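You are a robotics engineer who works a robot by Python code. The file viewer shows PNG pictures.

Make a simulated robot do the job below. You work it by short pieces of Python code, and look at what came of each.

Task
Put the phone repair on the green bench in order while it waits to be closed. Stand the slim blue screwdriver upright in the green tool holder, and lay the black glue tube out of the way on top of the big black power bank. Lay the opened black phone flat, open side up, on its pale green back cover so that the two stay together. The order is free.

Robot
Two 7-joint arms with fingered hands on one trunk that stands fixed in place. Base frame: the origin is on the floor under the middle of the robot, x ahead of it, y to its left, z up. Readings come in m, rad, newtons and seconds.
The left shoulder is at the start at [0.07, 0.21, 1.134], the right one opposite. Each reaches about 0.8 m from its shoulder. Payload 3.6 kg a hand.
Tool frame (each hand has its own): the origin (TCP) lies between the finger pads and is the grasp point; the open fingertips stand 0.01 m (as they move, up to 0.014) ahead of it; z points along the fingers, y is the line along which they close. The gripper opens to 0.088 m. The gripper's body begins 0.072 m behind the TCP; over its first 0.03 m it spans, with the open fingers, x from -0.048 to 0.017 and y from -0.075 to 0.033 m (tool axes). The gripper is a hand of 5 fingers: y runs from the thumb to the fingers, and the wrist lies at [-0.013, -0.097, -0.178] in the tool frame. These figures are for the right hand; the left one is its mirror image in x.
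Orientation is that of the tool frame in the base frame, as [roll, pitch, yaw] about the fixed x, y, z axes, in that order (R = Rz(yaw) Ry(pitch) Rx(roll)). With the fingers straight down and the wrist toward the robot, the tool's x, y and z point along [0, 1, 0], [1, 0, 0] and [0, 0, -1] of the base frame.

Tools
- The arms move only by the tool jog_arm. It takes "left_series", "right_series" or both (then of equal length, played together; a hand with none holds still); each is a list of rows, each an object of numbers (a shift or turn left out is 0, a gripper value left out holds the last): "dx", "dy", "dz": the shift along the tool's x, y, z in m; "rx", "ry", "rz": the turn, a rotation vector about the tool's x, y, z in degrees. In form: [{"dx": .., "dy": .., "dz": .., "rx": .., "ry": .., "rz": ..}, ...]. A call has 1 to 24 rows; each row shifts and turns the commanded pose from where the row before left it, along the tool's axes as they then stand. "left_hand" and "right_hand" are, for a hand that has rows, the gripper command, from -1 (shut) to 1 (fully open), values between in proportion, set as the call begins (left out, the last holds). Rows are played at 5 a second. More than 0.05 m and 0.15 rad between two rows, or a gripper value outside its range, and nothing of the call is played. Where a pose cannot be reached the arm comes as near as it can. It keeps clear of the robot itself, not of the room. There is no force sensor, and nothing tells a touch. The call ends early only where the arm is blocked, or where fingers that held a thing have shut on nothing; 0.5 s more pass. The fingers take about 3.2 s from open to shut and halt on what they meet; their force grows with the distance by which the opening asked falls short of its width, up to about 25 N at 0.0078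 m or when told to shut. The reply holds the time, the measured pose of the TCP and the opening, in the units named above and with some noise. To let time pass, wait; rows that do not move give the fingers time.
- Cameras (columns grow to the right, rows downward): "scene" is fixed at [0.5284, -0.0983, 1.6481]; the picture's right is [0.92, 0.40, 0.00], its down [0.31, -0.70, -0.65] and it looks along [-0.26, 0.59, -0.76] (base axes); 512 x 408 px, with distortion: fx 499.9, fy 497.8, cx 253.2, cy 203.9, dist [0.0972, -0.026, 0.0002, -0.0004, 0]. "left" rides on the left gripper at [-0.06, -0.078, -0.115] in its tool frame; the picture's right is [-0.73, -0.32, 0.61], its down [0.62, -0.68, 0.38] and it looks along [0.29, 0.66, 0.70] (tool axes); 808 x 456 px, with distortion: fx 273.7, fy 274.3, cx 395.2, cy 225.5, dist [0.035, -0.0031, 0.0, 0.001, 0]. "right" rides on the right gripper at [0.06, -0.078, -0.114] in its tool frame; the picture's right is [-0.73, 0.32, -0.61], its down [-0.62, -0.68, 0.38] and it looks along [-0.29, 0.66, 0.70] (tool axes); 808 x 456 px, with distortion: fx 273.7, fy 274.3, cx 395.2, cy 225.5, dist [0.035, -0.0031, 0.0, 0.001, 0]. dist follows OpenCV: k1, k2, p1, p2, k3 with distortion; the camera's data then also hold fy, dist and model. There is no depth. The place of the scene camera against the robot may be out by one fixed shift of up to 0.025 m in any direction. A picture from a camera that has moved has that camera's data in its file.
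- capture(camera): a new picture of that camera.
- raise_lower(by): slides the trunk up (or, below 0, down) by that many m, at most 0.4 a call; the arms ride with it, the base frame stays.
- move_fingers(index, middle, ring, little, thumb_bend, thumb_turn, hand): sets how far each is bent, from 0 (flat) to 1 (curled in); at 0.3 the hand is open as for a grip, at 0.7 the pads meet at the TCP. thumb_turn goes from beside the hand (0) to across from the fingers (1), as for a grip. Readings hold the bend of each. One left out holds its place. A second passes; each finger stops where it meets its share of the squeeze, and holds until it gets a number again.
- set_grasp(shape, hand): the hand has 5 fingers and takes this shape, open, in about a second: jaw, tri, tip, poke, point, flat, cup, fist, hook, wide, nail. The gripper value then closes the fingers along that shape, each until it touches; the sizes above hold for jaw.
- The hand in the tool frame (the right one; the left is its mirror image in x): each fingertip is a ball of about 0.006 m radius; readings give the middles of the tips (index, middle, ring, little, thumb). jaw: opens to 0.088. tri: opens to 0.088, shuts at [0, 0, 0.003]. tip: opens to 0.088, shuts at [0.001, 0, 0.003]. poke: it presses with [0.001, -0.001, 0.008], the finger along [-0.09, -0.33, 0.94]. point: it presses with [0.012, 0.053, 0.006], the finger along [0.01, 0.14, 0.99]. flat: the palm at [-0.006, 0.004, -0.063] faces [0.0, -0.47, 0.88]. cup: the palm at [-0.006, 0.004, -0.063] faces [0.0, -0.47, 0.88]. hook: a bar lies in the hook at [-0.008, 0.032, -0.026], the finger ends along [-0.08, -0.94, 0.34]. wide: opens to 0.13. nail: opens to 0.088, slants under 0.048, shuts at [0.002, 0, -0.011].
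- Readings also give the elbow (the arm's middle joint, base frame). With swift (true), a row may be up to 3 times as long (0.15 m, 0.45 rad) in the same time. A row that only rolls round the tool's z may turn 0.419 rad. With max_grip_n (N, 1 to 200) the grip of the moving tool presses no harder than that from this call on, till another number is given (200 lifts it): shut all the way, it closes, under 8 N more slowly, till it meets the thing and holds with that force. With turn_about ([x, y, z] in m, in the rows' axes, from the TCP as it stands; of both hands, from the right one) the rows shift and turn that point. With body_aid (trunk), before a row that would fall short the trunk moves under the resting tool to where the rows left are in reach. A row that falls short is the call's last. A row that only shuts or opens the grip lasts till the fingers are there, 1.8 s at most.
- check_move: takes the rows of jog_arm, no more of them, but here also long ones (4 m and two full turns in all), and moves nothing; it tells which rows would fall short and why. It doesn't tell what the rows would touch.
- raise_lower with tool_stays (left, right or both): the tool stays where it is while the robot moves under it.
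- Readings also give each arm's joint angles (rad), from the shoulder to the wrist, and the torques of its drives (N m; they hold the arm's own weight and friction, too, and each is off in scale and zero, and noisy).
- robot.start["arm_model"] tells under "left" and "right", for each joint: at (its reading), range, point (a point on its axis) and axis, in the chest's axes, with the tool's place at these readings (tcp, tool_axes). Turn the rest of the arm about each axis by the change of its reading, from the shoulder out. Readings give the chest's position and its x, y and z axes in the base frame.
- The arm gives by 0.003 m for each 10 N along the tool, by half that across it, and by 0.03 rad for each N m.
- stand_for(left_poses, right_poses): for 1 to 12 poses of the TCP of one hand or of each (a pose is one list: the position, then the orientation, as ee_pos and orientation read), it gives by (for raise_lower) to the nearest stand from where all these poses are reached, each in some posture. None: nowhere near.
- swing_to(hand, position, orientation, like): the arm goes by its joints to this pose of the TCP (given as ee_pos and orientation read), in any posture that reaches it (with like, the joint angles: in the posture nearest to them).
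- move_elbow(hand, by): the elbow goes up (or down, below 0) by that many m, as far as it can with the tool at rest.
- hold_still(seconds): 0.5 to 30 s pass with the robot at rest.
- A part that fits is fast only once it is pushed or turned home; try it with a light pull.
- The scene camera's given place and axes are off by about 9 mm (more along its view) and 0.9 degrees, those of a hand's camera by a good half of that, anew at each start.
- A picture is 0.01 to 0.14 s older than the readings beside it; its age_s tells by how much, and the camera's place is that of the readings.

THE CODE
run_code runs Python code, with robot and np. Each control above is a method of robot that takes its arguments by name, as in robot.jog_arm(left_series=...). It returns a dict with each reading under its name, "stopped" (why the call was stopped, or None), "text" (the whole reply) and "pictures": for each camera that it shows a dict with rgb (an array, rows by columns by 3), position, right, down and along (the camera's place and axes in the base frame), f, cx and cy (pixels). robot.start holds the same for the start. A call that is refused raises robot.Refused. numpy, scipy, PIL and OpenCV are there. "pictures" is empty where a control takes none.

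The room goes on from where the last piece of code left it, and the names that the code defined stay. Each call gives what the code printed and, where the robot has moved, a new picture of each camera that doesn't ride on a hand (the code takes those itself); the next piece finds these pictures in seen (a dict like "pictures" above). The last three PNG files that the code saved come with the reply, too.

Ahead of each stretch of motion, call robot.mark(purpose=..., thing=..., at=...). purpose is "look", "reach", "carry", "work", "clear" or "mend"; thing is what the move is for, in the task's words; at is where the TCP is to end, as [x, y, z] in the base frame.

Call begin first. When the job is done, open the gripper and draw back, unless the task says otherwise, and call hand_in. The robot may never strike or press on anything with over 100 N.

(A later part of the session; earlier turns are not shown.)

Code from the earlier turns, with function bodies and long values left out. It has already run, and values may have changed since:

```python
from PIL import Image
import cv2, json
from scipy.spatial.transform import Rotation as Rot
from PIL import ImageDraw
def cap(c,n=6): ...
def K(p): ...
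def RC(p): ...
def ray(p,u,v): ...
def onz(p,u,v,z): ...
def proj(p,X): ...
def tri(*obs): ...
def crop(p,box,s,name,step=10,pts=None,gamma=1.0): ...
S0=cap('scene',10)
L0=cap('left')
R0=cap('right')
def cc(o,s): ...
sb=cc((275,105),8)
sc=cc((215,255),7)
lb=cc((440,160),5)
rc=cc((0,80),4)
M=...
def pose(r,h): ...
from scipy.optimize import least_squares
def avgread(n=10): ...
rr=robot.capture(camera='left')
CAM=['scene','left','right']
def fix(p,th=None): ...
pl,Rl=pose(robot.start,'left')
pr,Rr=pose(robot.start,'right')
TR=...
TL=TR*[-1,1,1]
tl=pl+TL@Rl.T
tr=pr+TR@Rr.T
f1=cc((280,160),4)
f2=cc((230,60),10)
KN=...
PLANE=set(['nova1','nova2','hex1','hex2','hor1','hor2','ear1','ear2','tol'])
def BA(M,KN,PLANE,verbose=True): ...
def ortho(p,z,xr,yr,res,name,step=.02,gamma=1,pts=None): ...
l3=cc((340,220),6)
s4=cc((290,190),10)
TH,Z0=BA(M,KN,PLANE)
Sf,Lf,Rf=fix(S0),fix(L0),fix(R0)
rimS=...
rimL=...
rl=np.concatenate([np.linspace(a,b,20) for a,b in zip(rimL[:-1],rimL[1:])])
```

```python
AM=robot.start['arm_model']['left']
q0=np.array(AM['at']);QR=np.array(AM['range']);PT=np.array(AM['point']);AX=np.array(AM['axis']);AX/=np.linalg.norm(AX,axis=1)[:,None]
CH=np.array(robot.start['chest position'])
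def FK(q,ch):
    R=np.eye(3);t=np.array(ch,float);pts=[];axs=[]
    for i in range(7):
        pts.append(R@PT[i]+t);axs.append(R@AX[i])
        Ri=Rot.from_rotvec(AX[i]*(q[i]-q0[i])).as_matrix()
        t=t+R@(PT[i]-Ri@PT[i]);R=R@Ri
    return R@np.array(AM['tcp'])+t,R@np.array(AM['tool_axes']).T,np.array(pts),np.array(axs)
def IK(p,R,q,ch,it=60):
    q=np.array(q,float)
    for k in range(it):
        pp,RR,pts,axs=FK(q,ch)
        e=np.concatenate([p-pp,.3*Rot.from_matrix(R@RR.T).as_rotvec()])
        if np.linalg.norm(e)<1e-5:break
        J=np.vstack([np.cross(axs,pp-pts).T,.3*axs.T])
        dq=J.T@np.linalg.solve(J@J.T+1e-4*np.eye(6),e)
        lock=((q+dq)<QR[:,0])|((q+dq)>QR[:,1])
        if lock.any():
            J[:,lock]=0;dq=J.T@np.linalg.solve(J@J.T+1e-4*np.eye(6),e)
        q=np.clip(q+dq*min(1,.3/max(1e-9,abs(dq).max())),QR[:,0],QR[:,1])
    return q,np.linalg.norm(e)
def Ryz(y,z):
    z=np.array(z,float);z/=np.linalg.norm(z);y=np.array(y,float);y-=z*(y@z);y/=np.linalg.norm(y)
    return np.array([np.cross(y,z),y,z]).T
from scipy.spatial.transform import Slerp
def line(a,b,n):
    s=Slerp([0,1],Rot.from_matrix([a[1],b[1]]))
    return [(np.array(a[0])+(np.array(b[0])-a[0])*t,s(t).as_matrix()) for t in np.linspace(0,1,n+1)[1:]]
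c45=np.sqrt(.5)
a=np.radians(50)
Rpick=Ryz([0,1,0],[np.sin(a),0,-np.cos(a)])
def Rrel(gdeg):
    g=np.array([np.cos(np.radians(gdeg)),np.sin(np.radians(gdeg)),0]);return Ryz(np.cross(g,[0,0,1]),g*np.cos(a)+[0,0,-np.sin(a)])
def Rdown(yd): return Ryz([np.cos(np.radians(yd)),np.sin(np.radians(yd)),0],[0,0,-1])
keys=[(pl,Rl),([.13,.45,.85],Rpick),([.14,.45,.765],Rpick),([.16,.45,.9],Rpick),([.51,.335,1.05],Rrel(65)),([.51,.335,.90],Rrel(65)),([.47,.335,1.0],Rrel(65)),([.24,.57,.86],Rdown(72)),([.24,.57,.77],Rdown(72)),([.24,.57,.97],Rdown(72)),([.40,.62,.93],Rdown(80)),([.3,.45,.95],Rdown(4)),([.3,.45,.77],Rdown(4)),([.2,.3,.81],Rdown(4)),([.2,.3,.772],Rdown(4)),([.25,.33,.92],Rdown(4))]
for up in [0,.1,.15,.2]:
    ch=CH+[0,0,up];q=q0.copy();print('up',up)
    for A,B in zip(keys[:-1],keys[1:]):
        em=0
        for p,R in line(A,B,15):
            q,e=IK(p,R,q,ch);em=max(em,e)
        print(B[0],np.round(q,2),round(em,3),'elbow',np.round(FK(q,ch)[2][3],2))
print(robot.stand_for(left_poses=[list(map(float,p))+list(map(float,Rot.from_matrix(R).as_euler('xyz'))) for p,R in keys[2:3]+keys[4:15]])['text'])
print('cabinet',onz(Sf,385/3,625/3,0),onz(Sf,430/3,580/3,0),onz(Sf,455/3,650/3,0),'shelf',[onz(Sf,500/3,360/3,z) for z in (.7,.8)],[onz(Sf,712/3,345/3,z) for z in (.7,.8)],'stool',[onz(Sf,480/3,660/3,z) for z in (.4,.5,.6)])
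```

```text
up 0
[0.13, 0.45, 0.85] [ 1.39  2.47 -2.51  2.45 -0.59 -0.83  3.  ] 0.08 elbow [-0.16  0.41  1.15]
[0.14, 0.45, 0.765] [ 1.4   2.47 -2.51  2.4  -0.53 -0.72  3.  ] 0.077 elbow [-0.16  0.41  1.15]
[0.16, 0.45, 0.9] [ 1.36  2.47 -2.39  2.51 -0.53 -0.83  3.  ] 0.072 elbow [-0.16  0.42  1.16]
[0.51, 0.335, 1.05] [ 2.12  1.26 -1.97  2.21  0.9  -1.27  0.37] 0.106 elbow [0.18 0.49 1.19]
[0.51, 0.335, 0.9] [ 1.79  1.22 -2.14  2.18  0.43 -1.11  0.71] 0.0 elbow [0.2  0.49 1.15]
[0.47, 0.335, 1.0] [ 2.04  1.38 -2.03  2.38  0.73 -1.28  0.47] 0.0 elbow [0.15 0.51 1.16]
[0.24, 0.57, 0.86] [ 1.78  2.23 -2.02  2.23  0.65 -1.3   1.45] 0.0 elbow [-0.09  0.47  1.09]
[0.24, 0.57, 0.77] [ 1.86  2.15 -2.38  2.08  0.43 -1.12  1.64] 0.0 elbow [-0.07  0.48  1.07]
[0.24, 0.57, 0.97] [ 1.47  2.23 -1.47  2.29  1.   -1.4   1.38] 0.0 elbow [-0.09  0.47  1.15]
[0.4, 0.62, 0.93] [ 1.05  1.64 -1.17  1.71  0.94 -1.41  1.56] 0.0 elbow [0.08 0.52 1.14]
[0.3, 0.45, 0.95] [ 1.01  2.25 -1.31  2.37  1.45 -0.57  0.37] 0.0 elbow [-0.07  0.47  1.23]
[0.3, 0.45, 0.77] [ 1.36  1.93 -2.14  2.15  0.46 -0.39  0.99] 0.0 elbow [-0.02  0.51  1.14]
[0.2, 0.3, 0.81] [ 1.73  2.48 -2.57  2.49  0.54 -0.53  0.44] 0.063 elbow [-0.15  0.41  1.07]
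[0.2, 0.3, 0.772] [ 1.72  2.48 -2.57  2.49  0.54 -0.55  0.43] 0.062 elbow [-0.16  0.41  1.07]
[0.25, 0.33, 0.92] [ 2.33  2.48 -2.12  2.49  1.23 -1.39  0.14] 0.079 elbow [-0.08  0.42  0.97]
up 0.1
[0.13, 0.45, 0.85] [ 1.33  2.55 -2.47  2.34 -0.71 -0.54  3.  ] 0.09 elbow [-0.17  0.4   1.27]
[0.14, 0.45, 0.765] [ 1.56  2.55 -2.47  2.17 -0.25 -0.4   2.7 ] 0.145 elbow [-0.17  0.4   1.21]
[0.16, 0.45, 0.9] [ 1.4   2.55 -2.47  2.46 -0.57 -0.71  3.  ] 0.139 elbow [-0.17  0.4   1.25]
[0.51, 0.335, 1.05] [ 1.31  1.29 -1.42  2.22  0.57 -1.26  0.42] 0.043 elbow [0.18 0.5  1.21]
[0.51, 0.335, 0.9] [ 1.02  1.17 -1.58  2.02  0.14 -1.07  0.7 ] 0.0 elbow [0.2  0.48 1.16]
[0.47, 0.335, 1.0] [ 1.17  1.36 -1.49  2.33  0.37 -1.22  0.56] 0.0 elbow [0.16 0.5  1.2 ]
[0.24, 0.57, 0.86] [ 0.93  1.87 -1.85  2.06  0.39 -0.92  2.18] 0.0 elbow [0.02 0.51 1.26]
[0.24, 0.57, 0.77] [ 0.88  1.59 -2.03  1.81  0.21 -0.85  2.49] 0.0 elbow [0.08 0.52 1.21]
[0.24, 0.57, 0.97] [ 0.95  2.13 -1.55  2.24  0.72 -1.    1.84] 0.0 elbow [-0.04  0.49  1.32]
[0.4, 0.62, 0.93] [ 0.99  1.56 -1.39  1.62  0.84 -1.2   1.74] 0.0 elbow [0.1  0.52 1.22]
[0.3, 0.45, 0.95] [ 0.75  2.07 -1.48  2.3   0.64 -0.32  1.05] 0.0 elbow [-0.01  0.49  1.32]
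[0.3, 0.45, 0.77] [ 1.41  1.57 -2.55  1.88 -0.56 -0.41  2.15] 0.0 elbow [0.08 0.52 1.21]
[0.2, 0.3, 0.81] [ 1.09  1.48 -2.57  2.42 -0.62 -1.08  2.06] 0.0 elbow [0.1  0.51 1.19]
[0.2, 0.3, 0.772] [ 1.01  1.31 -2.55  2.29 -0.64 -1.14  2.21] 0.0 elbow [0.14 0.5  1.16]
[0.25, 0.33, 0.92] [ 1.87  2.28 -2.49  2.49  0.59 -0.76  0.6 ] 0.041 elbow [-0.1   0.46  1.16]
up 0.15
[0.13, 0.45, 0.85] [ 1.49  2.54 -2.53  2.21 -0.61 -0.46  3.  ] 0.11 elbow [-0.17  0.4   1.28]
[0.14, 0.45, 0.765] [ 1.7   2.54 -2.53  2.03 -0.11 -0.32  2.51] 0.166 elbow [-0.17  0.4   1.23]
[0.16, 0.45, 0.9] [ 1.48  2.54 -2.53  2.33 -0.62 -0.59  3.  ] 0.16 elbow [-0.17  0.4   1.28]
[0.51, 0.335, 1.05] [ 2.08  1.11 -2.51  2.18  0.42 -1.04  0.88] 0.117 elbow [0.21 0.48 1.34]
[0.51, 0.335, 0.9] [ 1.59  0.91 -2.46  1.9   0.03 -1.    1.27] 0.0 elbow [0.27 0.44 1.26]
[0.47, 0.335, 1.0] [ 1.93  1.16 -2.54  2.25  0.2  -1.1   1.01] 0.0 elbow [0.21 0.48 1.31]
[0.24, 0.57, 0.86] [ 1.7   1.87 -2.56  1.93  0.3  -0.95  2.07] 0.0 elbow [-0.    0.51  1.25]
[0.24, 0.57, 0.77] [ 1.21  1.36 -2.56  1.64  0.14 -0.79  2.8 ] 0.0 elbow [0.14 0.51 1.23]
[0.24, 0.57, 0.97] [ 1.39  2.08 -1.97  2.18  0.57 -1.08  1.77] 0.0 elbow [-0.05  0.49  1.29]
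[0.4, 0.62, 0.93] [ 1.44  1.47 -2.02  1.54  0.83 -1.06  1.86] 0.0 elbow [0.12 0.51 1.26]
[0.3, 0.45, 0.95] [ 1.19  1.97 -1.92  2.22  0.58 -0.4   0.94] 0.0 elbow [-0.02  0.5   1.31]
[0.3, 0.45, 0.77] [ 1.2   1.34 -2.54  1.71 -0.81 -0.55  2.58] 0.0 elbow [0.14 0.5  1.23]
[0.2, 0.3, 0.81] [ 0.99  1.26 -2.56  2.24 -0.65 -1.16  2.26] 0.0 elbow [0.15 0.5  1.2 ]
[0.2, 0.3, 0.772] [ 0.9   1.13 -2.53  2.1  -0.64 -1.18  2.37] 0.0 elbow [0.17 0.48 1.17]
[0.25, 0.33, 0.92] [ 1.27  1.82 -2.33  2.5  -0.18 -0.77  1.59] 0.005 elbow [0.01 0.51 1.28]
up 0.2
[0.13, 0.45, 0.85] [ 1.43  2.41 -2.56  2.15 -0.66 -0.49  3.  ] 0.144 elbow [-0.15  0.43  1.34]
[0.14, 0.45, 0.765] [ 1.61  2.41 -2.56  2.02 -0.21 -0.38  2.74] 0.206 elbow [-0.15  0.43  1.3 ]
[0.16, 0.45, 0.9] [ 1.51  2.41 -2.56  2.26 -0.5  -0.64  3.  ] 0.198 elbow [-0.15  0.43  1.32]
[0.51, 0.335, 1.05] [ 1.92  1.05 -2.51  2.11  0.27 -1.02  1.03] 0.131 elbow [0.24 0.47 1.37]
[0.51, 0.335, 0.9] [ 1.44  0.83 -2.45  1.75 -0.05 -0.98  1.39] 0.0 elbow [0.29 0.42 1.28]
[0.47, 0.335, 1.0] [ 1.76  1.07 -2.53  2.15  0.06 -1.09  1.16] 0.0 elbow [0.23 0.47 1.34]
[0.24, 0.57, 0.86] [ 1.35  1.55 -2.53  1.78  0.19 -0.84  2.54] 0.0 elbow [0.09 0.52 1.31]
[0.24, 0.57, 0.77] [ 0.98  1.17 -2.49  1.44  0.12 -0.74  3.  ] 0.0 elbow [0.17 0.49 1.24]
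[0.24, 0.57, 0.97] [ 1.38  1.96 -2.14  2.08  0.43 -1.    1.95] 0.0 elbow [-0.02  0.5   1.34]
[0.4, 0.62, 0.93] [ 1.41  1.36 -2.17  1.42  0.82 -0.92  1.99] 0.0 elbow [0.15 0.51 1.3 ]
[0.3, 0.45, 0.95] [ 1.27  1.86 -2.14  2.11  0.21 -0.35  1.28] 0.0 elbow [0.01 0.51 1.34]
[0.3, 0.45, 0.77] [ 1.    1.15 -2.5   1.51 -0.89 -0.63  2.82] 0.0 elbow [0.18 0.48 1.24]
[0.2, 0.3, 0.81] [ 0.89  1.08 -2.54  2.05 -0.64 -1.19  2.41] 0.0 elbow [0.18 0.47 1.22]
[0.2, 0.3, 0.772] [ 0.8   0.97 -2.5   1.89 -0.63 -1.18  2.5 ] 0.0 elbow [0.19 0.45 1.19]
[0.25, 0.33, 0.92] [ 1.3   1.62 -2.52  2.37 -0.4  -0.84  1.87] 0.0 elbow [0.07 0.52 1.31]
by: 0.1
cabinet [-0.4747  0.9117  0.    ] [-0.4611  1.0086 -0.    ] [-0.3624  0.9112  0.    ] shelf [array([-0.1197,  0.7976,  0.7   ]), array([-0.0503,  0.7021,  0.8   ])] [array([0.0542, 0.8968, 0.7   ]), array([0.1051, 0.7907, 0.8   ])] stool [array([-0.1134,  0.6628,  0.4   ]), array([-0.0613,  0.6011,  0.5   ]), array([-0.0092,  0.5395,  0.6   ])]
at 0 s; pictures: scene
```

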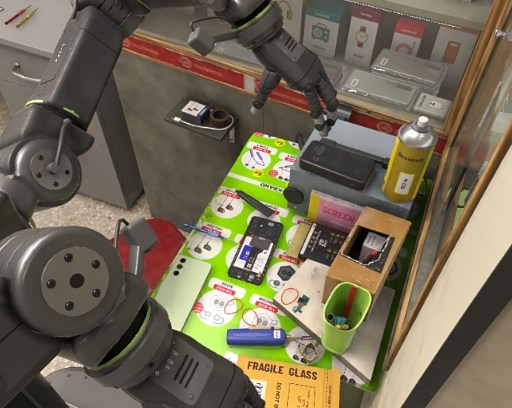

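```python
rng=np.random.default_rng(0)
def sols(p,R,ch,n=40):
    out=[]
    for i in range(n):
        q,e=IK(np.array(p),R,rng.uniform(QR[:,0],QR[:,1]),ch,50)
        if e<1e-3: out.append((np.minimum(q-QR[:,0],QR[:,1]-q).min(),q))
    return sorted(out,key=lambda t:-t[0])
def RA(t): t=np.radians(t);return Ryz([0,-1,0],[np.sin(t),0,-np.cos(t)])
def RB(t): t=np.radians(t);return Ryz([0,1,0],[np.sin(t),0,-np.cos(t)])
ch=CH+[0,0,.15]
for nm,R in [('B50',RB(50)),('B30',RB(30)),('B0',RB(0)),('A50',RA(50)),('A30',RA(30)),('A0',RA(0))]:
    print(nm)
    for m,q in sols([.14,.45,.765],R,ch)[:6]: print('  ',round(m,2),np.round(q,2),np.round(FK(q,ch)[2][3],2))
```

```text
B50
   0.22 [-0.93  0.88 -0.48  1.67 -1.12 -1.14 -2.59] [-0.08  0.44  1.14]
   0.2 [-0.81 -0.2   0.7   1.67  2.54 -0.12 -1.06] [-0.13  0.17  1.06]
   0.17 [-0.98  0.1   0.36  1.67 -1.77 -0.32 -2.73] [-0.17  0.25  1.09]
   0.12 [ 2.38  2.13  2.37  1.67 -1.01 -1.29 -2.5 ] [-0.04  0.46  1.14]
   0.08 [2.31 2.17 2.48 1.67 2.1  1.24 0.61] [-0.05  0.45  1.14]
   0.0 [2.26 2.21 2.57 1.67 2.06 1.2  0.59] [-0.06  0.45  1.14]
B30
   0.21 [-0.84  1.13 -0.62  1.89  2.52  1.21  0.22] [-0.02  0.48  1.17]
   0.17 [-0.98  0.09  0.39  1.89 -0.54 -0.49  2.12] [-0.17  0.25  1.09]
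   0.13 [-0.75 -0.27  0.75  1.89  0.14 -0.39  1.04] [-0.12  0.15  1.05]
   0.13 [-0.74 -0.27  0.76  1.89  0.15 -0.39  1.02] [-0.12  0.15  1.05]
   0.11 [2.34 1.99 2.46 1.89 2.53 1.23 0.24] [-0.01  0.48  1.17]
   0.1 [-0.72 -0.3   0.79  1.89  0.22 -0.39  0.93] [-0.11  0.14  1.04]
B0
   0.1 [ 2.69  1.85  2.28  1.99  0.08 -1.31  2.83] [0.04 0.5  1.18]
   0.09 [-0.85  1.06 -0.3   1.99 -0.02 -1.32  2.53] [-0.03  0.47  1.16]
   0.09 [-0.51 -0.31  0.79  1.99 -0.34 -0.98  0.91] [-0.06  0.14  1.01]
   0.06 [-0.58 -0.23  0.7   1.99  2.8   1.01 -2.11] [-0.08  0.16  1.02]
   0.06 [-0.09  1.34 -1.28  1.99  0.12 -1.3   2.94] [0.07 0.5  1.19]
   0.05 [-0.46 -0.35  0.85  1.99 -0.34 -0.95  0.83] [-0.04  0.12  1.01]
A50
   0.25 [-0.23  1.3  -1.46  1.23  0.78  1.17 -1.14] [0.05 0.5  1.18]
   0.24 [-0.19  1.3  -1.52  1.23 -2.33 -1.18  1.99] [0.05 0.5  1.17]
   0.23 [-0.17  1.3  -1.55  1.23  0.82  1.18 -1.16] [0.05 0.5  1.17]
   0.23 [ 2.46  1.91  2.34  1.23 -2.63 -1.07  2.14] [0.01 0.49 1.18]
   0.18 [ 2.42  1.92  2.39  1.23 -2.66 -1.07  2.15] [0.01 0.49 1.18]
   0.14 [ 0.2   1.27 -2.06  1.23  0.99  1.27 -1.23] [0.08 0.5  1.17]
A30
   0.61 [-0.54  1.42 -0.97  1.42  0.44  0.8  -0.68] [0.05 0.51 1.22]
   0.56 [ 0.13  1.44 -1.75  1.42  0.63  0.85 -0.8 ] [0.07 0.51 1.22]
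   0.52 [ 0.39  1.43 -2.05  1.42  0.7   0.88 -0.84] [0.08 0.51 1.21]
   0.31 [ 0.56  1.41 -2.25  1.42  0.76  0.9  -0.87] [0.09 0.51 1.21]
   0.24 [-0.91  1.34 -0.48  1.42  0.21  0.77 -0.53] [0.02 0.51 1.21]
   0.23 [-0.89  0.59  0.51  1.42 -1.25  1.19  0.3 ] [-0.11  0.39  1.11]
A0
   0.69 [-0.35  1.44 -0.9   1.45 -0.45  0.73  0.48] [0.07 0.51 1.22]
   0.28 [-0.88  1.08  0.06  1.45  2.01 -1.02 -2.3 ] [-0.02  0.48  1.17]
   0.24 [ 0.9   1.44 -2.33  1.45 -0.1   0.68  0.24] [0.11 0.51 1.23]
   0.16 [ 0.96  1.43 -2.41  1.45 -0.07  0.68  0.22] [0.11 0.51 1.23]
   0.14 [ 2.63  1.72  2.42  1.45 -0.51  0.74  0.52] [0.06 0.51 1.22]
   0.14 [ 0.98  1.42 -2.43  1.45 -0.06  0.68  0.21] [0.11 0.51 1.23]
at 0 s; pictures: none, as the robot has not moved
```

```python
def RP(t,f): return Rot.from_euler('x',f,degrees=True).as_matrix()@RA(t)
ch=CH+[0,0,.13]
for t,f in [(90,30),(90,45),(90,60),(90,90),(90,120),(90,150)]:
    print(t,f)
    for m,q in sols([.14,.45,.765],RP(t,f),ch,30)[:5]: print('  ',round(m,2),np.round(q,2),np.round(FK(q,ch)[2][3],2))
ortho(S0,Z0+.0035,(.10,.34),(.42,.62),.0002,'a.png',step=.01);
```

```text
90 30
   0.1 [-0.74  0.95 -0.57  1.   -2.72 -1.32  1.33] [-0.04  0.45  1.11]
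   0.09 [-0.73  0.97 -0.62  1.    0.46  1.33 -1.83] [-0.04  0.45  1.11]
   0.07 [-0.82  0.53  0.32  1.   -0.52  1.34 -1.36] [-0.1   0.37  1.07]
   0.07 [ 2.46  2.14  2.4   1.   -2.6  -1.35  1.27] [-0.03  0.46  1.11]
   0.03 [ 2.55  2.1   2.22  1.   -2.48 -1.38  1.22] [-0.01  0.46  1.11]
90 45
   0.29 [-0.87  1.01 -0.52  1.19  0.55  1.1  -2.13] [-0.05  0.46  1.13]
   0.21 [-0.94  0.53  0.31  1.19 -0.48  1.08 -1.56] [-0.12  0.37  1.09]
   0.19 [-0.96  0.87 -0.21  1.19  0.24  1.04 -1.96] [-0.08  0.44  1.12]
   0.17 [-0.54  1.15 -1.13  1.19  0.93  1.25 -2.31] [0.   0.48 1.13]
   0.12 [-0.42  1.17 -1.32  1.19 -2.12 -1.29  0.8 ] [0.02 0.48 1.13]
90 60
   0.31 [-0.84  1.12 -0.71  1.34  0.91  1.01 -2.59] [-0.03  0.48  1.15]
   0.3 [-0.61  1.2  -1.08  1.34 -2.04 -1.11  0.48] [0.   0.49 1.14]
   0.29 [-0.86  0.23  0.68  1.34 -1.04  1.07 -1.48] [-0.14  0.3   1.05]
   0.28 [-0.87  1.11 -0.65  1.34  0.88  0.99 -2.57] [-0.03  0.48  1.15]
   0.25 [-0.46  1.22 -1.29  1.34 -1.96 -1.17  0.45] [0.02 0.49 1.14]
90 90
   0.28 [-0.48  1.23 -1.29  1.52 -1.53 -1.13 -0.31] [0.02 0.49 1.14]
   0.27 [-0.43  1.23 -1.35  1.52 -1.52 -1.15 -0.31] [0.02 0.49 1.14]
   0.18 [-0.97  0.18  0.55  1.52 -0.89  0.61 -1.99] [-0.16  0.28  1.07]
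   0.17 [-0.53  1.22 -1.22  1.52  1.59  1.11  2.83] [0.01 0.49 1.15]
   0.16 [2.35 1.98 2.28 1.52 1.47 0.99 2.84] [-0.02  0.48  1.15]
90 120
   0.24 [-0.92  0.95 -0.58  1.54  1.62  1.02  2.13] [-0.07  0.45  1.13]
   0.2 [-0.67  1.08 -0.98  1.54  1.8   1.21  2.16] [-0.02  0.47  1.12]
   0.19 [-0.96  0.9  -0.48  1.54 -1.58 -0.96 -1.01] [-0.08  0.44  1.13]
   0.19 [-0.64  1.09 -1.03  1.54 -1.33 -1.23 -0.98] [-0.02  0.47  1.12]
   0.18 [-0.64  1.09 -1.03  1.54 -1.33 -1.23 -0.98] [-0.02  0.47  1.12]
90 150
   0.24 [-0.73 -0.16  0.76  1.39 -0.37  0.62  2.64] [-0.12  0.18  1.02]
   0.24 [-0.92  0.17  0.27  1.39  0.64  0.67  1.98] [-0.15  0.27  1.06]
   0.24 [-0.92  0.18  0.27  1.39  0.65  0.68  1.98] [-0.15  0.27  1.06]
   0.21 [-0.95  0.43 -0.05  1.39  1.14  0.89  1.73] [-0.14  0.34  1.08]
   0.13 [-0.79  0.8  -0.63  1.39 -1.49 -1.29 -1.49] [-0.07  0.42  1.09]
at 0 s; pictures: a.png
```

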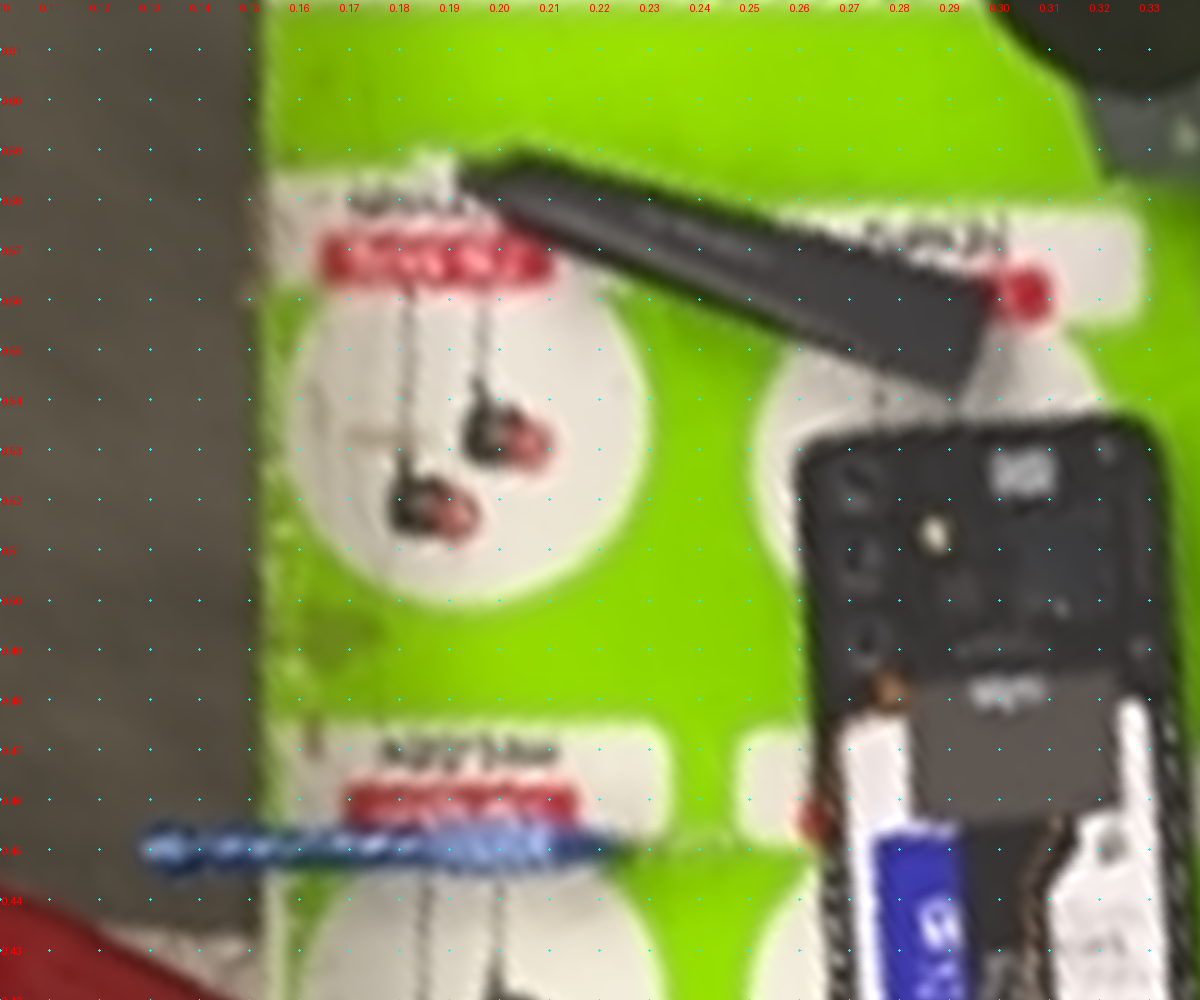

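```python
robot.mark(purpose='reach',thing='slim blue screwdriver',at=[0.137,0.4505,0.765])
ST=robot.raise_lower(by=0.14,tool_stays='both');print(ST['text'])
def rows_of(start,poses):
    out=[];p,R=start
    for p2,R2 in poses:
        d=R.T@(np.array(p2)-p);w=np.degrees(Rot.from_matrix(R.T@R2).as_rotvec())
        out.append(dict(zip(['dx','dy','dz','rx','ry','rz'],map(float,np.concatenate([d,w])))));p,R=np.array(p2),R2
    return out
cur=pose(ST,'left')
for f in (45,60):
    ks=[([.22,.47,1.0],Rdown(-70)),([.11,.45,.84],RP(65,f*.6)),([.10,.45,.775],RP(90,f)),([.137,.45,.765],RP(90,f)),([.14,.45,.82],RP(85,f)),([.3,.42,1.0],RP(20,10)),([.51,.335,1.04],Rdown(-40)),([.51,.335,.9],Rdown(-40))]
    print(robot.check_move(left_series=rows_of(cur,ks))['text'])
```

```text
time_s: 2.8
left_ee_pos: [0.3726, 0.3955, 1.1912]
left_orientation: [-3.14, 0.002, 1.572]
left_finger_gap: 0.0878
left_shape: jaw
left_bend: [0.3, 0.3, 0.3, 0.3, 0.3, 0.97]
left_fingertips: [[-0.0051, 0.0493, 0.0017], [0.0088, 0.0496, 0.0032], [0.0228, 0.0501, -0.0004], [0.0355, 0.0476, -0.0161], [0.0, -0.0505, 0.0013]]
left_joint angles: [0.92, 2.0, -0.714, 2.293, 1.639, -1.0, 0.49]
left_joint torques: [1.88, 7.61, 7.4, -2.26, -0.08, 0.45, -0.08]
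left_elbow: [-0.0041, 0.4984, 1.356]
right_ee_pos: [0.4448, 0.0161, 1.1799]
right_orientation: [-3.139, 0.003, 1.571]
right_finger_gap: 0.0877
right_shape: jaw
right_bend: [0.3, 0.3, 0.3, 0.3, 0.3, 0.97]
right_fingertips: [[0.0049, 0.0491, 0.0023], [-0.0093, 0.05, 0.0036], [-0.0226, 0.0492, 0.0002], [-0.0352, 0.0477, -0.0157], [-0.0002, -0.0506, 0.0011]]
right_joint angles: [2.262, 0.29, -1.937, 2.059, -1.7, 1.239, -1.358]
right_joint torques: [11.01, 1.31, 5.05, -3.02, -0.45, 0.09, 0.12]
right_elbow: [0.3074, -0.2746, 1.4578]
trunk travel left (down, up): [-0.809, 0.131]
chest position: [0.0022, 0.0026, 1.2719]
chest axes: [[1.0, 0.0, -0.0018], [0.0, 1.0, -0.0015], [0.0018, 0.0015, 1.0]]
left hand would fall short: row 2, 3, 4, 5, 6 (row 2: joint 2, 7 at its end (1 is at the shoulder); short by 0.062 m and 0.436 rad; another posture of the arm reaches the last pose; with body_aid the robot looks for a place from which the rows are in reach)
left fingertips at the last pose, as now bent (base frame): [[0.543, 0.299, 0.9], [0.552, 0.309, 0.899], [0.561, 0.32, 0.902], [0.568, 0.331, 0.918], [0.47, 0.366, 0.901]]
left hand would fall short: row 2, 3, 4, 5, 6 (row 2: joint 2, 7 at its end (1 is at the shoulder); short by 0.06 m and 0.436 rad; another posture of the arm reaches the last pose; with body_aid the robot looks for a place from which the rows are in reach)
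left fingertips at the last pose, as now bent (base frame): [[0.543, 0.299, 0.9], [0.553, 0.309, 0.899], [0.562, 0.32, 0.902], [0.568, 0.331, 0.918], [0.47, 0.366, 0.901]]
at 3 s; pictures: scene
```

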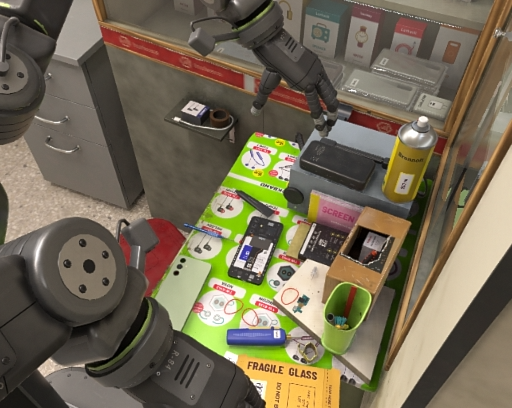

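```python
ch=np.array(ST['chest position']);qc=np.array(ST['left_joint angles'])
print(FK(qc,ch)[0],cur[0]); OFF=cur[0]-FK(qc,ch)[0]; ch=ch+OFF
def show(q1,q2,n=8):
    for t in np.linspace(0,1,n+1):
        q=q1+(q2-q1)*t;p,R,pts,_=FK(q,ch);print(round(t,2),np.round(p,3),'z',np.round(R[:,2],2),'y',np.round(R[:,1],2),'el',np.round(pts[3],2),'wr',np.round(pts[5],2))
qp,e=IK(np.array([.10,.45,.80]),RP(90,50),[-0.8,1.1,-0.6,1.2,0.7,1.1,-2.2],ch);print(qp,e)
show(qc,qp)
qp2,e=IK(np.array([.10,.45,.80]),RP(90,50),[-0.6,1.2,-1.0,1.2,-2.1,-1.1,.6],ch);print(qp2,e)
show(qc,qp2)
for yd in (-70,-45,-20,0):
    print(yd)
    for m,q in sols([.51,.335,1.04],Rdown(yd),ch,30)[:5]: print('  ',round(m,2),np.round(q,2),np.round(FK(q,ch)[2][3],2))
```

```text
[0.3706 0.3953 1.1939] [0.3726 0.3955 1.1912]
[-1.0307  1.1129 -0.5781  1.3243  0.7625  1.1588 -2.3839] 1.6836566162401322e-06
0.0 [0.373 0.396 1.191] z [ 0.  0. -1.] y [ 1. -0.  0.] el [-0.    0.5   1.35] wr [0.28 0.41 1.37]
0.12 [0.429 0.406 1.143] z [ 0.12  0.13 -0.98] y [ 0.94 -0.32  0.08] el [0.04 0.51 1.35] wr [0.32 0.43 1.31]
0.25 [0.468 0.419 1.079] z [ 0.29  0.23 -0.93] y [ 0.8  -0.59  0.11] el [0.07 0.52 1.32] wr [0.35 0.44 1.24]
0.38 [0.483 0.432 1.004] z [ 0.48  0.3  -0.82] y [ 0.62 -0.78  0.07] el [0.09 0.52 1.29] wr [0.35 0.46 1.15]
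0.5 [0.467 0.445 0.929] z [ 0.65  0.34 -0.67] y [ 0.43 -0.9  -0.03] el [0.09 0.52 1.25] wr [0.32 0.48 1.06]
0.62 [0.417 0.456 0.86 ] z [ 0.8   0.33 -0.49] y [ 0.27 -0.94 -0.2 ] el [0.08 0.51 1.21] wr [0.25 0.49 0.98]
0.75 [0.335 0.462 0.81 ] z [ 0.91  0.27 -0.31] y [ 0.14 -0.91 -0.4 ] el [0.05 0.51 1.18] wr [0.16 0.5  0.91]
0.88 [0.226 0.46  0.788] z [ 0.98  0.16 -0.13] y [ 0.05 -0.8  -0.6 ] el [0.   0.49 1.17] wr [0.05 0.5  0.88]
1.0 [0.1  0.45 0.8 ] z [ 1.  0. -0.] y [-0.   -0.64 -0.77] el [-0.04  0.48  1.17] wr [-0.08  0.5   0.88]
[-0.7398  1.2211 -1.056   1.3245 -2.1377 -1.2859  0.6466] 2.1273352596068394e-06
0.0 [0.373 0.396 1.191] z [ 0.  0. -1.] y [ 1. -0.  0.] el [-0.    0.5   1.35] wr [0.28 0.41 1.37]
0.12 [0.4   0.489 1.131] z [-0.07  0.35 -0.94] y [ 1.    0.06 -0.05] el [0.04 0.51 1.35] wr [0.32 0.43 1.31]
0.25 [0.407 0.571 1.079] z [-0.14  0.66 -0.74] y [ 0.99  0.09 -0.1 ] el [0.07 0.51 1.32] wr [0.34 0.45 1.23]
0.38 [0.4   0.631 1.036] z [-0.13  0.89 -0.43] y [ 0.98  0.05 -0.18] el [0.08 0.52 1.3 ] wr [0.33 0.47 1.14]
0.5 [0.386 0.66  0.997] z [ 0.01  1.   -0.09] y [ 0.96 -0.04 -0.29] el [0.09 0.52 1.26] wr [0.3  0.49 1.05]
0.62 [0.363 0.652 0.952] z [0.28 0.94 0.17] y [ 0.88 -0.18 -0.44] el [0.08 0.52 1.23] wr [0.23 0.5  0.98]
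0.75 [0.318 0.608 0.896] z [0.62 0.74 0.28] y [ 0.7  -0.36 -0.62] el [0.07 0.51 1.2 ] wr [0.14 0.5  0.92]
0.88 [0.233 0.536 0.838] z [0.89 0.4  0.2 ] y [ 0.4  -0.52 -0.75] el [0.03 0.5  1.18] wr [0.04 0.51 0.88]
1.0 [0.1  0.45 0.8 ] z [ 1.  0. -0.] y [-0.   -0.64 -0.77] el [-0.    0.49  1.17] wr [-0.08  0.5   0.88]
-70
   0.39 [ 1.68  1.21 -1.88  1.52 -0.92  1.02  2.  ] [0.21 0.49 1.28]
   0.38 [ 1.64  1.21 -1.83  1.52 -0.95  1.03  2.01] [0.21 0.49 1.27]
   0.32 [ 1.45  1.22 -1.58  1.52  2.1  -1.09 -1.09] [0.2  0.49 1.25]
   0.28 [-0.87  2.27  0.25  1.52 -0.13  0.78  1.49] [0.24 0.44 1.38]
   0.28 [-0.88  2.25  0.27  1.52 -0.17  0.79  1.52] [0.24 0.44 1.38]
-45
   0.42 [ 0.95  1.28 -0.98  1.73  1.68 -0.99 -0.47] [0.17 0.5  1.22]
   0.36 [ 0.78  1.24 -0.77  1.73  1.62 -1.06 -0.46] [0.17 0.5  1.2 ]
   0.32 [-0.84  2.02  0.42  1.73  2.32 -0.53 -0.77] [0.2  0.48 1.35]
   0.32 [-0.84  2.02  0.42  1.74 -0.82  0.53  2.37] [0.2  0.48 1.35]
   0.29 [ 0.67  1.19 -0.6   1.74 -1.57  1.12  2.68] [0.17 0.49 1.18]
-20
   0.6 [ 1.66  1.36 -1.84  1.91  1.35 -0.76  0.29] [0.16 0.51 1.27]
   0.6 [ 1.62  1.36 -1.8   1.91  1.35 -0.77  0.29] [0.16 0.51 1.27]
   0.28 [ 0.49  1.17 -0.43  1.91  1.18 -1.13  0.15] [0.16 0.49 1.17]
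   0.28 [ 0.49  1.17 -0.42  1.91  1.18 -1.13  0.15] [0.16 0.49 1.17]
   0.15 [ 1.64  1.36 -1.82  1.91 -1.79  0.77 -2.85] [0.16 0.51 1.27]
0
   0.5 [ 1.7   1.33 -1.9   2.01  1.02 -0.91  0.89] [0.17 0.5  1.27]
   0.44 [-0.7   2.12  0.27  2.01 -2.12  0.55 -1.93] [0.2  0.47 1.38]
   0.44 [-0.71  2.1   0.29  2.01 -2.11  0.56 -1.94] [0.2  0.47 1.38]
   0.41 [-0.74  2.06  0.35  2.01  1.04 -0.6   1.16] [0.2  0.48 1.37]
   0.31 [ 2.01  1.29 -2.25  2.01  1.04 -0.83  0.95] [0.18 0.5  1.3 ]
at 3 s; pictures: none, as the robot has not moved
```

```python
def bez(qa,qm,qb,t): return (1-t)**2*qa+2*t*(1-t)*qm+t*t*qb
def jcurve(qa,qb,pm,w=10):
    # middle configuration near the joint-space mean whose TCP is at pm
    qm0=(qa+qb)/2
    s=least_squares(lambda q:np.concatenate([(q-qm0)*[1,1,1,1,3,3,3],w*10*(FK(q,ch)[0]-pm)]),qm0,bounds=(QR[:,0]+.1,QR[:,1]-.1))
    return 2*s.x-qm0
RPK=RP(90,48)
qp,e=IK(np.array([.115,.45,.785]),RPK,[-0.7,1.15,-0.8,1.2,0.7,1.1,-2.2],ch);print(qp,e)
qm=jcurve(qc,qp,[.33,.45,.97])
path1=[FK(bez(qc,qm,qp,t),ch)[:2] for t in np.linspace(0,1,13)[1:]]
for t,(p,R) in zip(np.linspace(0,1,13)[1:],path1): print(np.round(p,3),np.round(R[:,2],2),np.round(R[:,1],2),np.round(bez(qc,qm,qp,t),2))
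ql,e=IK(np.array([.14,.45,.81]),RPK,qp,ch)
qh,e=IK(np.array([.51,.335,1.04]),Rdown(-20),[.6,1.2,-.6,1.9,1.2,-1.1,.15],ch);print(ql,qh)
qm2=jcurve(ql,qh,[.35,.42,.99])
path2=[FK(bez(ql,qm2,qh,t),ch)[:2] for t in np.linspace(0,1,10)]
for p,R in path2: print(np.round(p,3),'tip',np.round(p+.115*R[:,2],3))
print(robot.check_move(left_series=rows_of(cur,path1+[([.137,.45,.765],RPK)]+path2+[([.51,.335,.9],Rdown(-20))]))['text'])
```

```text
[-0.8507  1.1232 -0.7639  1.2572  0.8061  1.1869 -2.3462] 1.0110846319431216e-06
[0.358 0.411 1.142] [-0.04  0.17 -0.99] [ 0.98 -0.2  -0.07] [ 0.77  2.09 -0.79  2.33  1.57 -0.82  0.25]
[0.345 0.424 1.102] [-0.02  0.31 -0.95] [ 0.91 -0.39 -0.14] [ 0.61  2.14 -0.85  2.35  1.5  -0.64  0.02]
[0.336 0.435 1.067] [ 0.05  0.4  -0.91] [ 0.79 -0.58 -0.21] [ 0.46  2.17 -0.9   2.35  1.43 -0.46 -0.22]
[0.332 0.443 1.035] [ 0.17  0.46 -0.87] [ 0.63 -0.73 -0.26] [ 0.31  2.17 -0.94  2.32  1.36 -0.28 -0.45]
[0.331 0.448 1.003] [ 0.32  0.46 -0.83] [ 0.44 -0.85 -0.3 ] [ 0.16  2.14 -0.97  2.26  1.29 -0.09 -0.69]
[0.33 0.45 0.97] [ 0.48  0.41 -0.78] [ 0.24 -0.91 -0.33] [ 0.01  2.08 -0.98  2.19  1.22  0.09 -0.92]
[0.327 0.45  0.935] [ 0.63  0.31 -0.71] [ 0.06 -0.93 -0.35] [-0.13  1.99 -0.97  2.09  1.15  0.27 -1.16]
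[0.317 0.448 0.9  ] [ 0.77  0.2  -0.61] [-0.07 -0.92 -0.39] [-0.28  1.88 -0.96  1.97  1.09  0.45 -1.4 ]
[0.296 0.447 0.865] [ 0.88  0.09 -0.47] [-0.15 -0.88 -0.45] [-0.42  1.73 -0.93  1.83  1.02  0.64 -1.63]
[0.259 0.448 0.832] [ 0.95  0.02 -0.31] [-0.15 -0.84 -0.53] [-0.57  1.56 -0.89  1.66  0.95  0.82 -1.87]
[0.2   0.45  0.804] [ 0.99 -0.01 -0.14] [-0.1  -0.77 -0.63] [-0.71  1.35 -0.83  1.47  0.88  1.   -2.11]
[0.115 0.45  0.785] [ 1.  0. -0.] [-0.   -0.67 -0.74] [-0.85  1.12 -0.76  1.26  0.81  1.19 -2.35]
[-0.9209  1.2399 -0.7177  1.4142  0.8961  1.1501 -2.3957] [ 0.584   1.2374 -0.5713  1.9113  1.2141 -1.0616  0.181 ]
[0.14 0.45 0.81] tip [0.255 0.45  0.81 ]
[0.258 0.426 0.855] tip [0.371 0.413 0.837]
[0.314 0.41  0.904] tip [0.421 0.399 0.864]
[0.337 0.408 0.946] tip [0.435 0.413 0.886]
[0.346 0.415 0.977] tip [0.432 0.442 0.905]
[0.356 0.424 1.   ] tip [0.425 0.47  0.92 ]
[0.374 0.428 1.015] tip [0.424 0.486 0.929]
[0.408 0.421 1.025] tip [0.439 0.477 0.93 ]
[0.455 0.393 1.033] tip [0.47  0.431 0.925]
[0.51  0.335 1.04 ] tip [0.51  0.335 0.925]
every row is in reach
left fingertips at the last pose, as now bent (base frame): [[0.553, 0.313, 0.9], [0.558, 0.325, 0.899], [0.563, 0.339, 0.902], [0.566, 0.351, 0.918], [0.461, 0.351, 0.901]]
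at 3 s; pictures: scene
```

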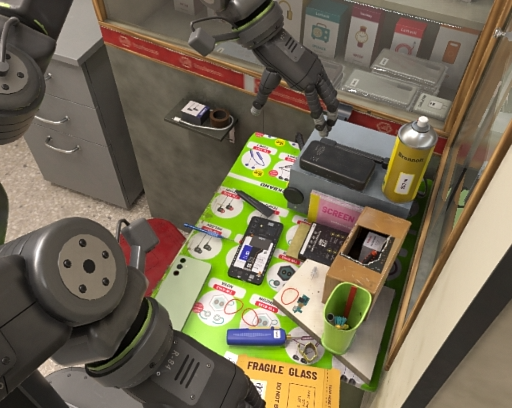

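```python
from scipy.interpolate import CubicSpline, PchipInterpolator
from scipy.spatial.transform import RotationSpline
def ang(R1,R2): return Rot.from_matrix(R1.T@R2).magnitude()
def resample(start,keys,vmax=.04,wmax=.125,ease=True):
    ks=[start]+list(keys);P_=np.array([k[0] for k in ks],float)
    seg=[max(np.linalg.norm(P_[i+1]-P_[i])/vmax,ang(ks[i][1],ks[i+1][1])/wmax,1e-3) for i in range(len(ks)-1)]
    s=np.concatenate([[0],np.cumsum(seg)]);fp=PchipInterpolator(s,P_);fr=Slerp(s,Rot.from_matrix([k[1] for k in ks]))
    n=max(1,int(np.ceil(s[-1])))
    if ease and n>=2:
        n+=1;w=np.ones(n);w[0]=w[-1]=.5
    else: w=np.ones(n)
    ts=np.clip(np.cumsum(w)/w.sum()*s[-1],0,s[-1])
    return [(fp(t),fr(t).as_matrix()) for t in ts]
CMD=cur
def status(r):
    p,R=pose(r,'left')
    print('t',r['time_s'],'stopped',r['stopped'],'pos',p,'err',p-CMD[0],'rot',round(ang(R,CMD[1]),4),'gap',r['left_finger_gap'],'\n q',r['left_joint angles'],'tq',r['left_joint torques'],'\n tips',r['left_fingertips'],r['left_bend'],'chest',r['chest position'])
def play(ps,hand=None,**kw):
    global CMD,ST
    args=dict(left_series=rows_of(CMD,ps),**kw)
    if hand is not None: args['left_hand']=float(hand)
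    ST=robot.jog_arm(**args);CMD=(np.array(ps[-1][0]),ps[-1][1]);status(ST)
    if ST['stopped']: print(ST['text'])
    return ST
def go(keys,hand=None,vmax=.04,wmax=.125,**kw):
    return play(resample(CMD,keys,vmax,wmax),hand,**kw)
def gv(gap,full=.088): return 2*gap/full-1
def cap(c,n=6):
    ps=[robot.capture(camera=c)['pictures'][c] for i in range(n+1)][1:]
    p=dict(ps[-1]);p['rgb']=np.mean([q['rgb'].astype(np.float32) for q in ps],0).round().astype(np.uint8)
    for k in ['position','right','down','along']: p[k]=np.mean([q[k] for q in ps],0)
    p['cam']=c;return p
def full(p,name,s=2,pts=None,gamma=1): crop(p,(0,0,p['rgb'].shape[1],p['rgb'].shape[0]),s,name,50,pts,gamma)
robot.mark(purpose='reach',thing='slim blue screwdriver',at=[0.137,0.4505,0.765])
ST=robot.set_grasp(shape='tri',hand='left');status(ST)
go(path1[:6],hand=gv(.036))
L1=cap('left');S1=cap('scene');ST1=ST
full(L1,'a.png');full(S1,'b.png',3)
```

```text
t 3.6 stopped None pos [0.3725 0.3954 1.1916] err [-0.0001 -0.0001  0.0004] rot 0.0 gap 0.0863 
 q [0.922, 2.0, -0.712, 2.293, 1.641, -1.0, 0.49] tq [2.31, 8.32, 6.98, -1.98, -0.16, 0.51, -0.03] 
 tips [[-0.0072, 0.0491, 0.002], [0.0073, 0.0502, 0.0024], [0.021, -0.0055, -0.0441], [0.031, -0.008, -0.0441], [0.0, -0.0505, 0.0013]] [0.31, 0.3, 0.93, 0.91, 0.3, 0.97] chest [0.0022, 0.0026, 1.2719]
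t 7.7 stopped None pos [0.3291 0.4485 0.9705] err [-0.0011 -0.0015  0.0008] rot 0.0045 gap 0.0355 
 q [0.632, 1.97, -1.368, 2.197, 1.656, -0.223, -1.491] tq [1.53, 11.95, 6.19, 0.41, 0.0, 0.48, -0.02] 
 tips [[-0.0073, 0.0235, 0.0034], [0.0074, 0.0242, 0.0029], [0.0212, -0.0058, -0.0465], [0.0302, -0.0068, -0.0519], [0.0001, -0.0246, 0.0016]] [0.54, 0.54, 0.95, 0.96, 0.53, 1.0] chest [0.0021, 0.0027, 1.2719]
at 8 s; pictures: scene, a.png, b.png
```

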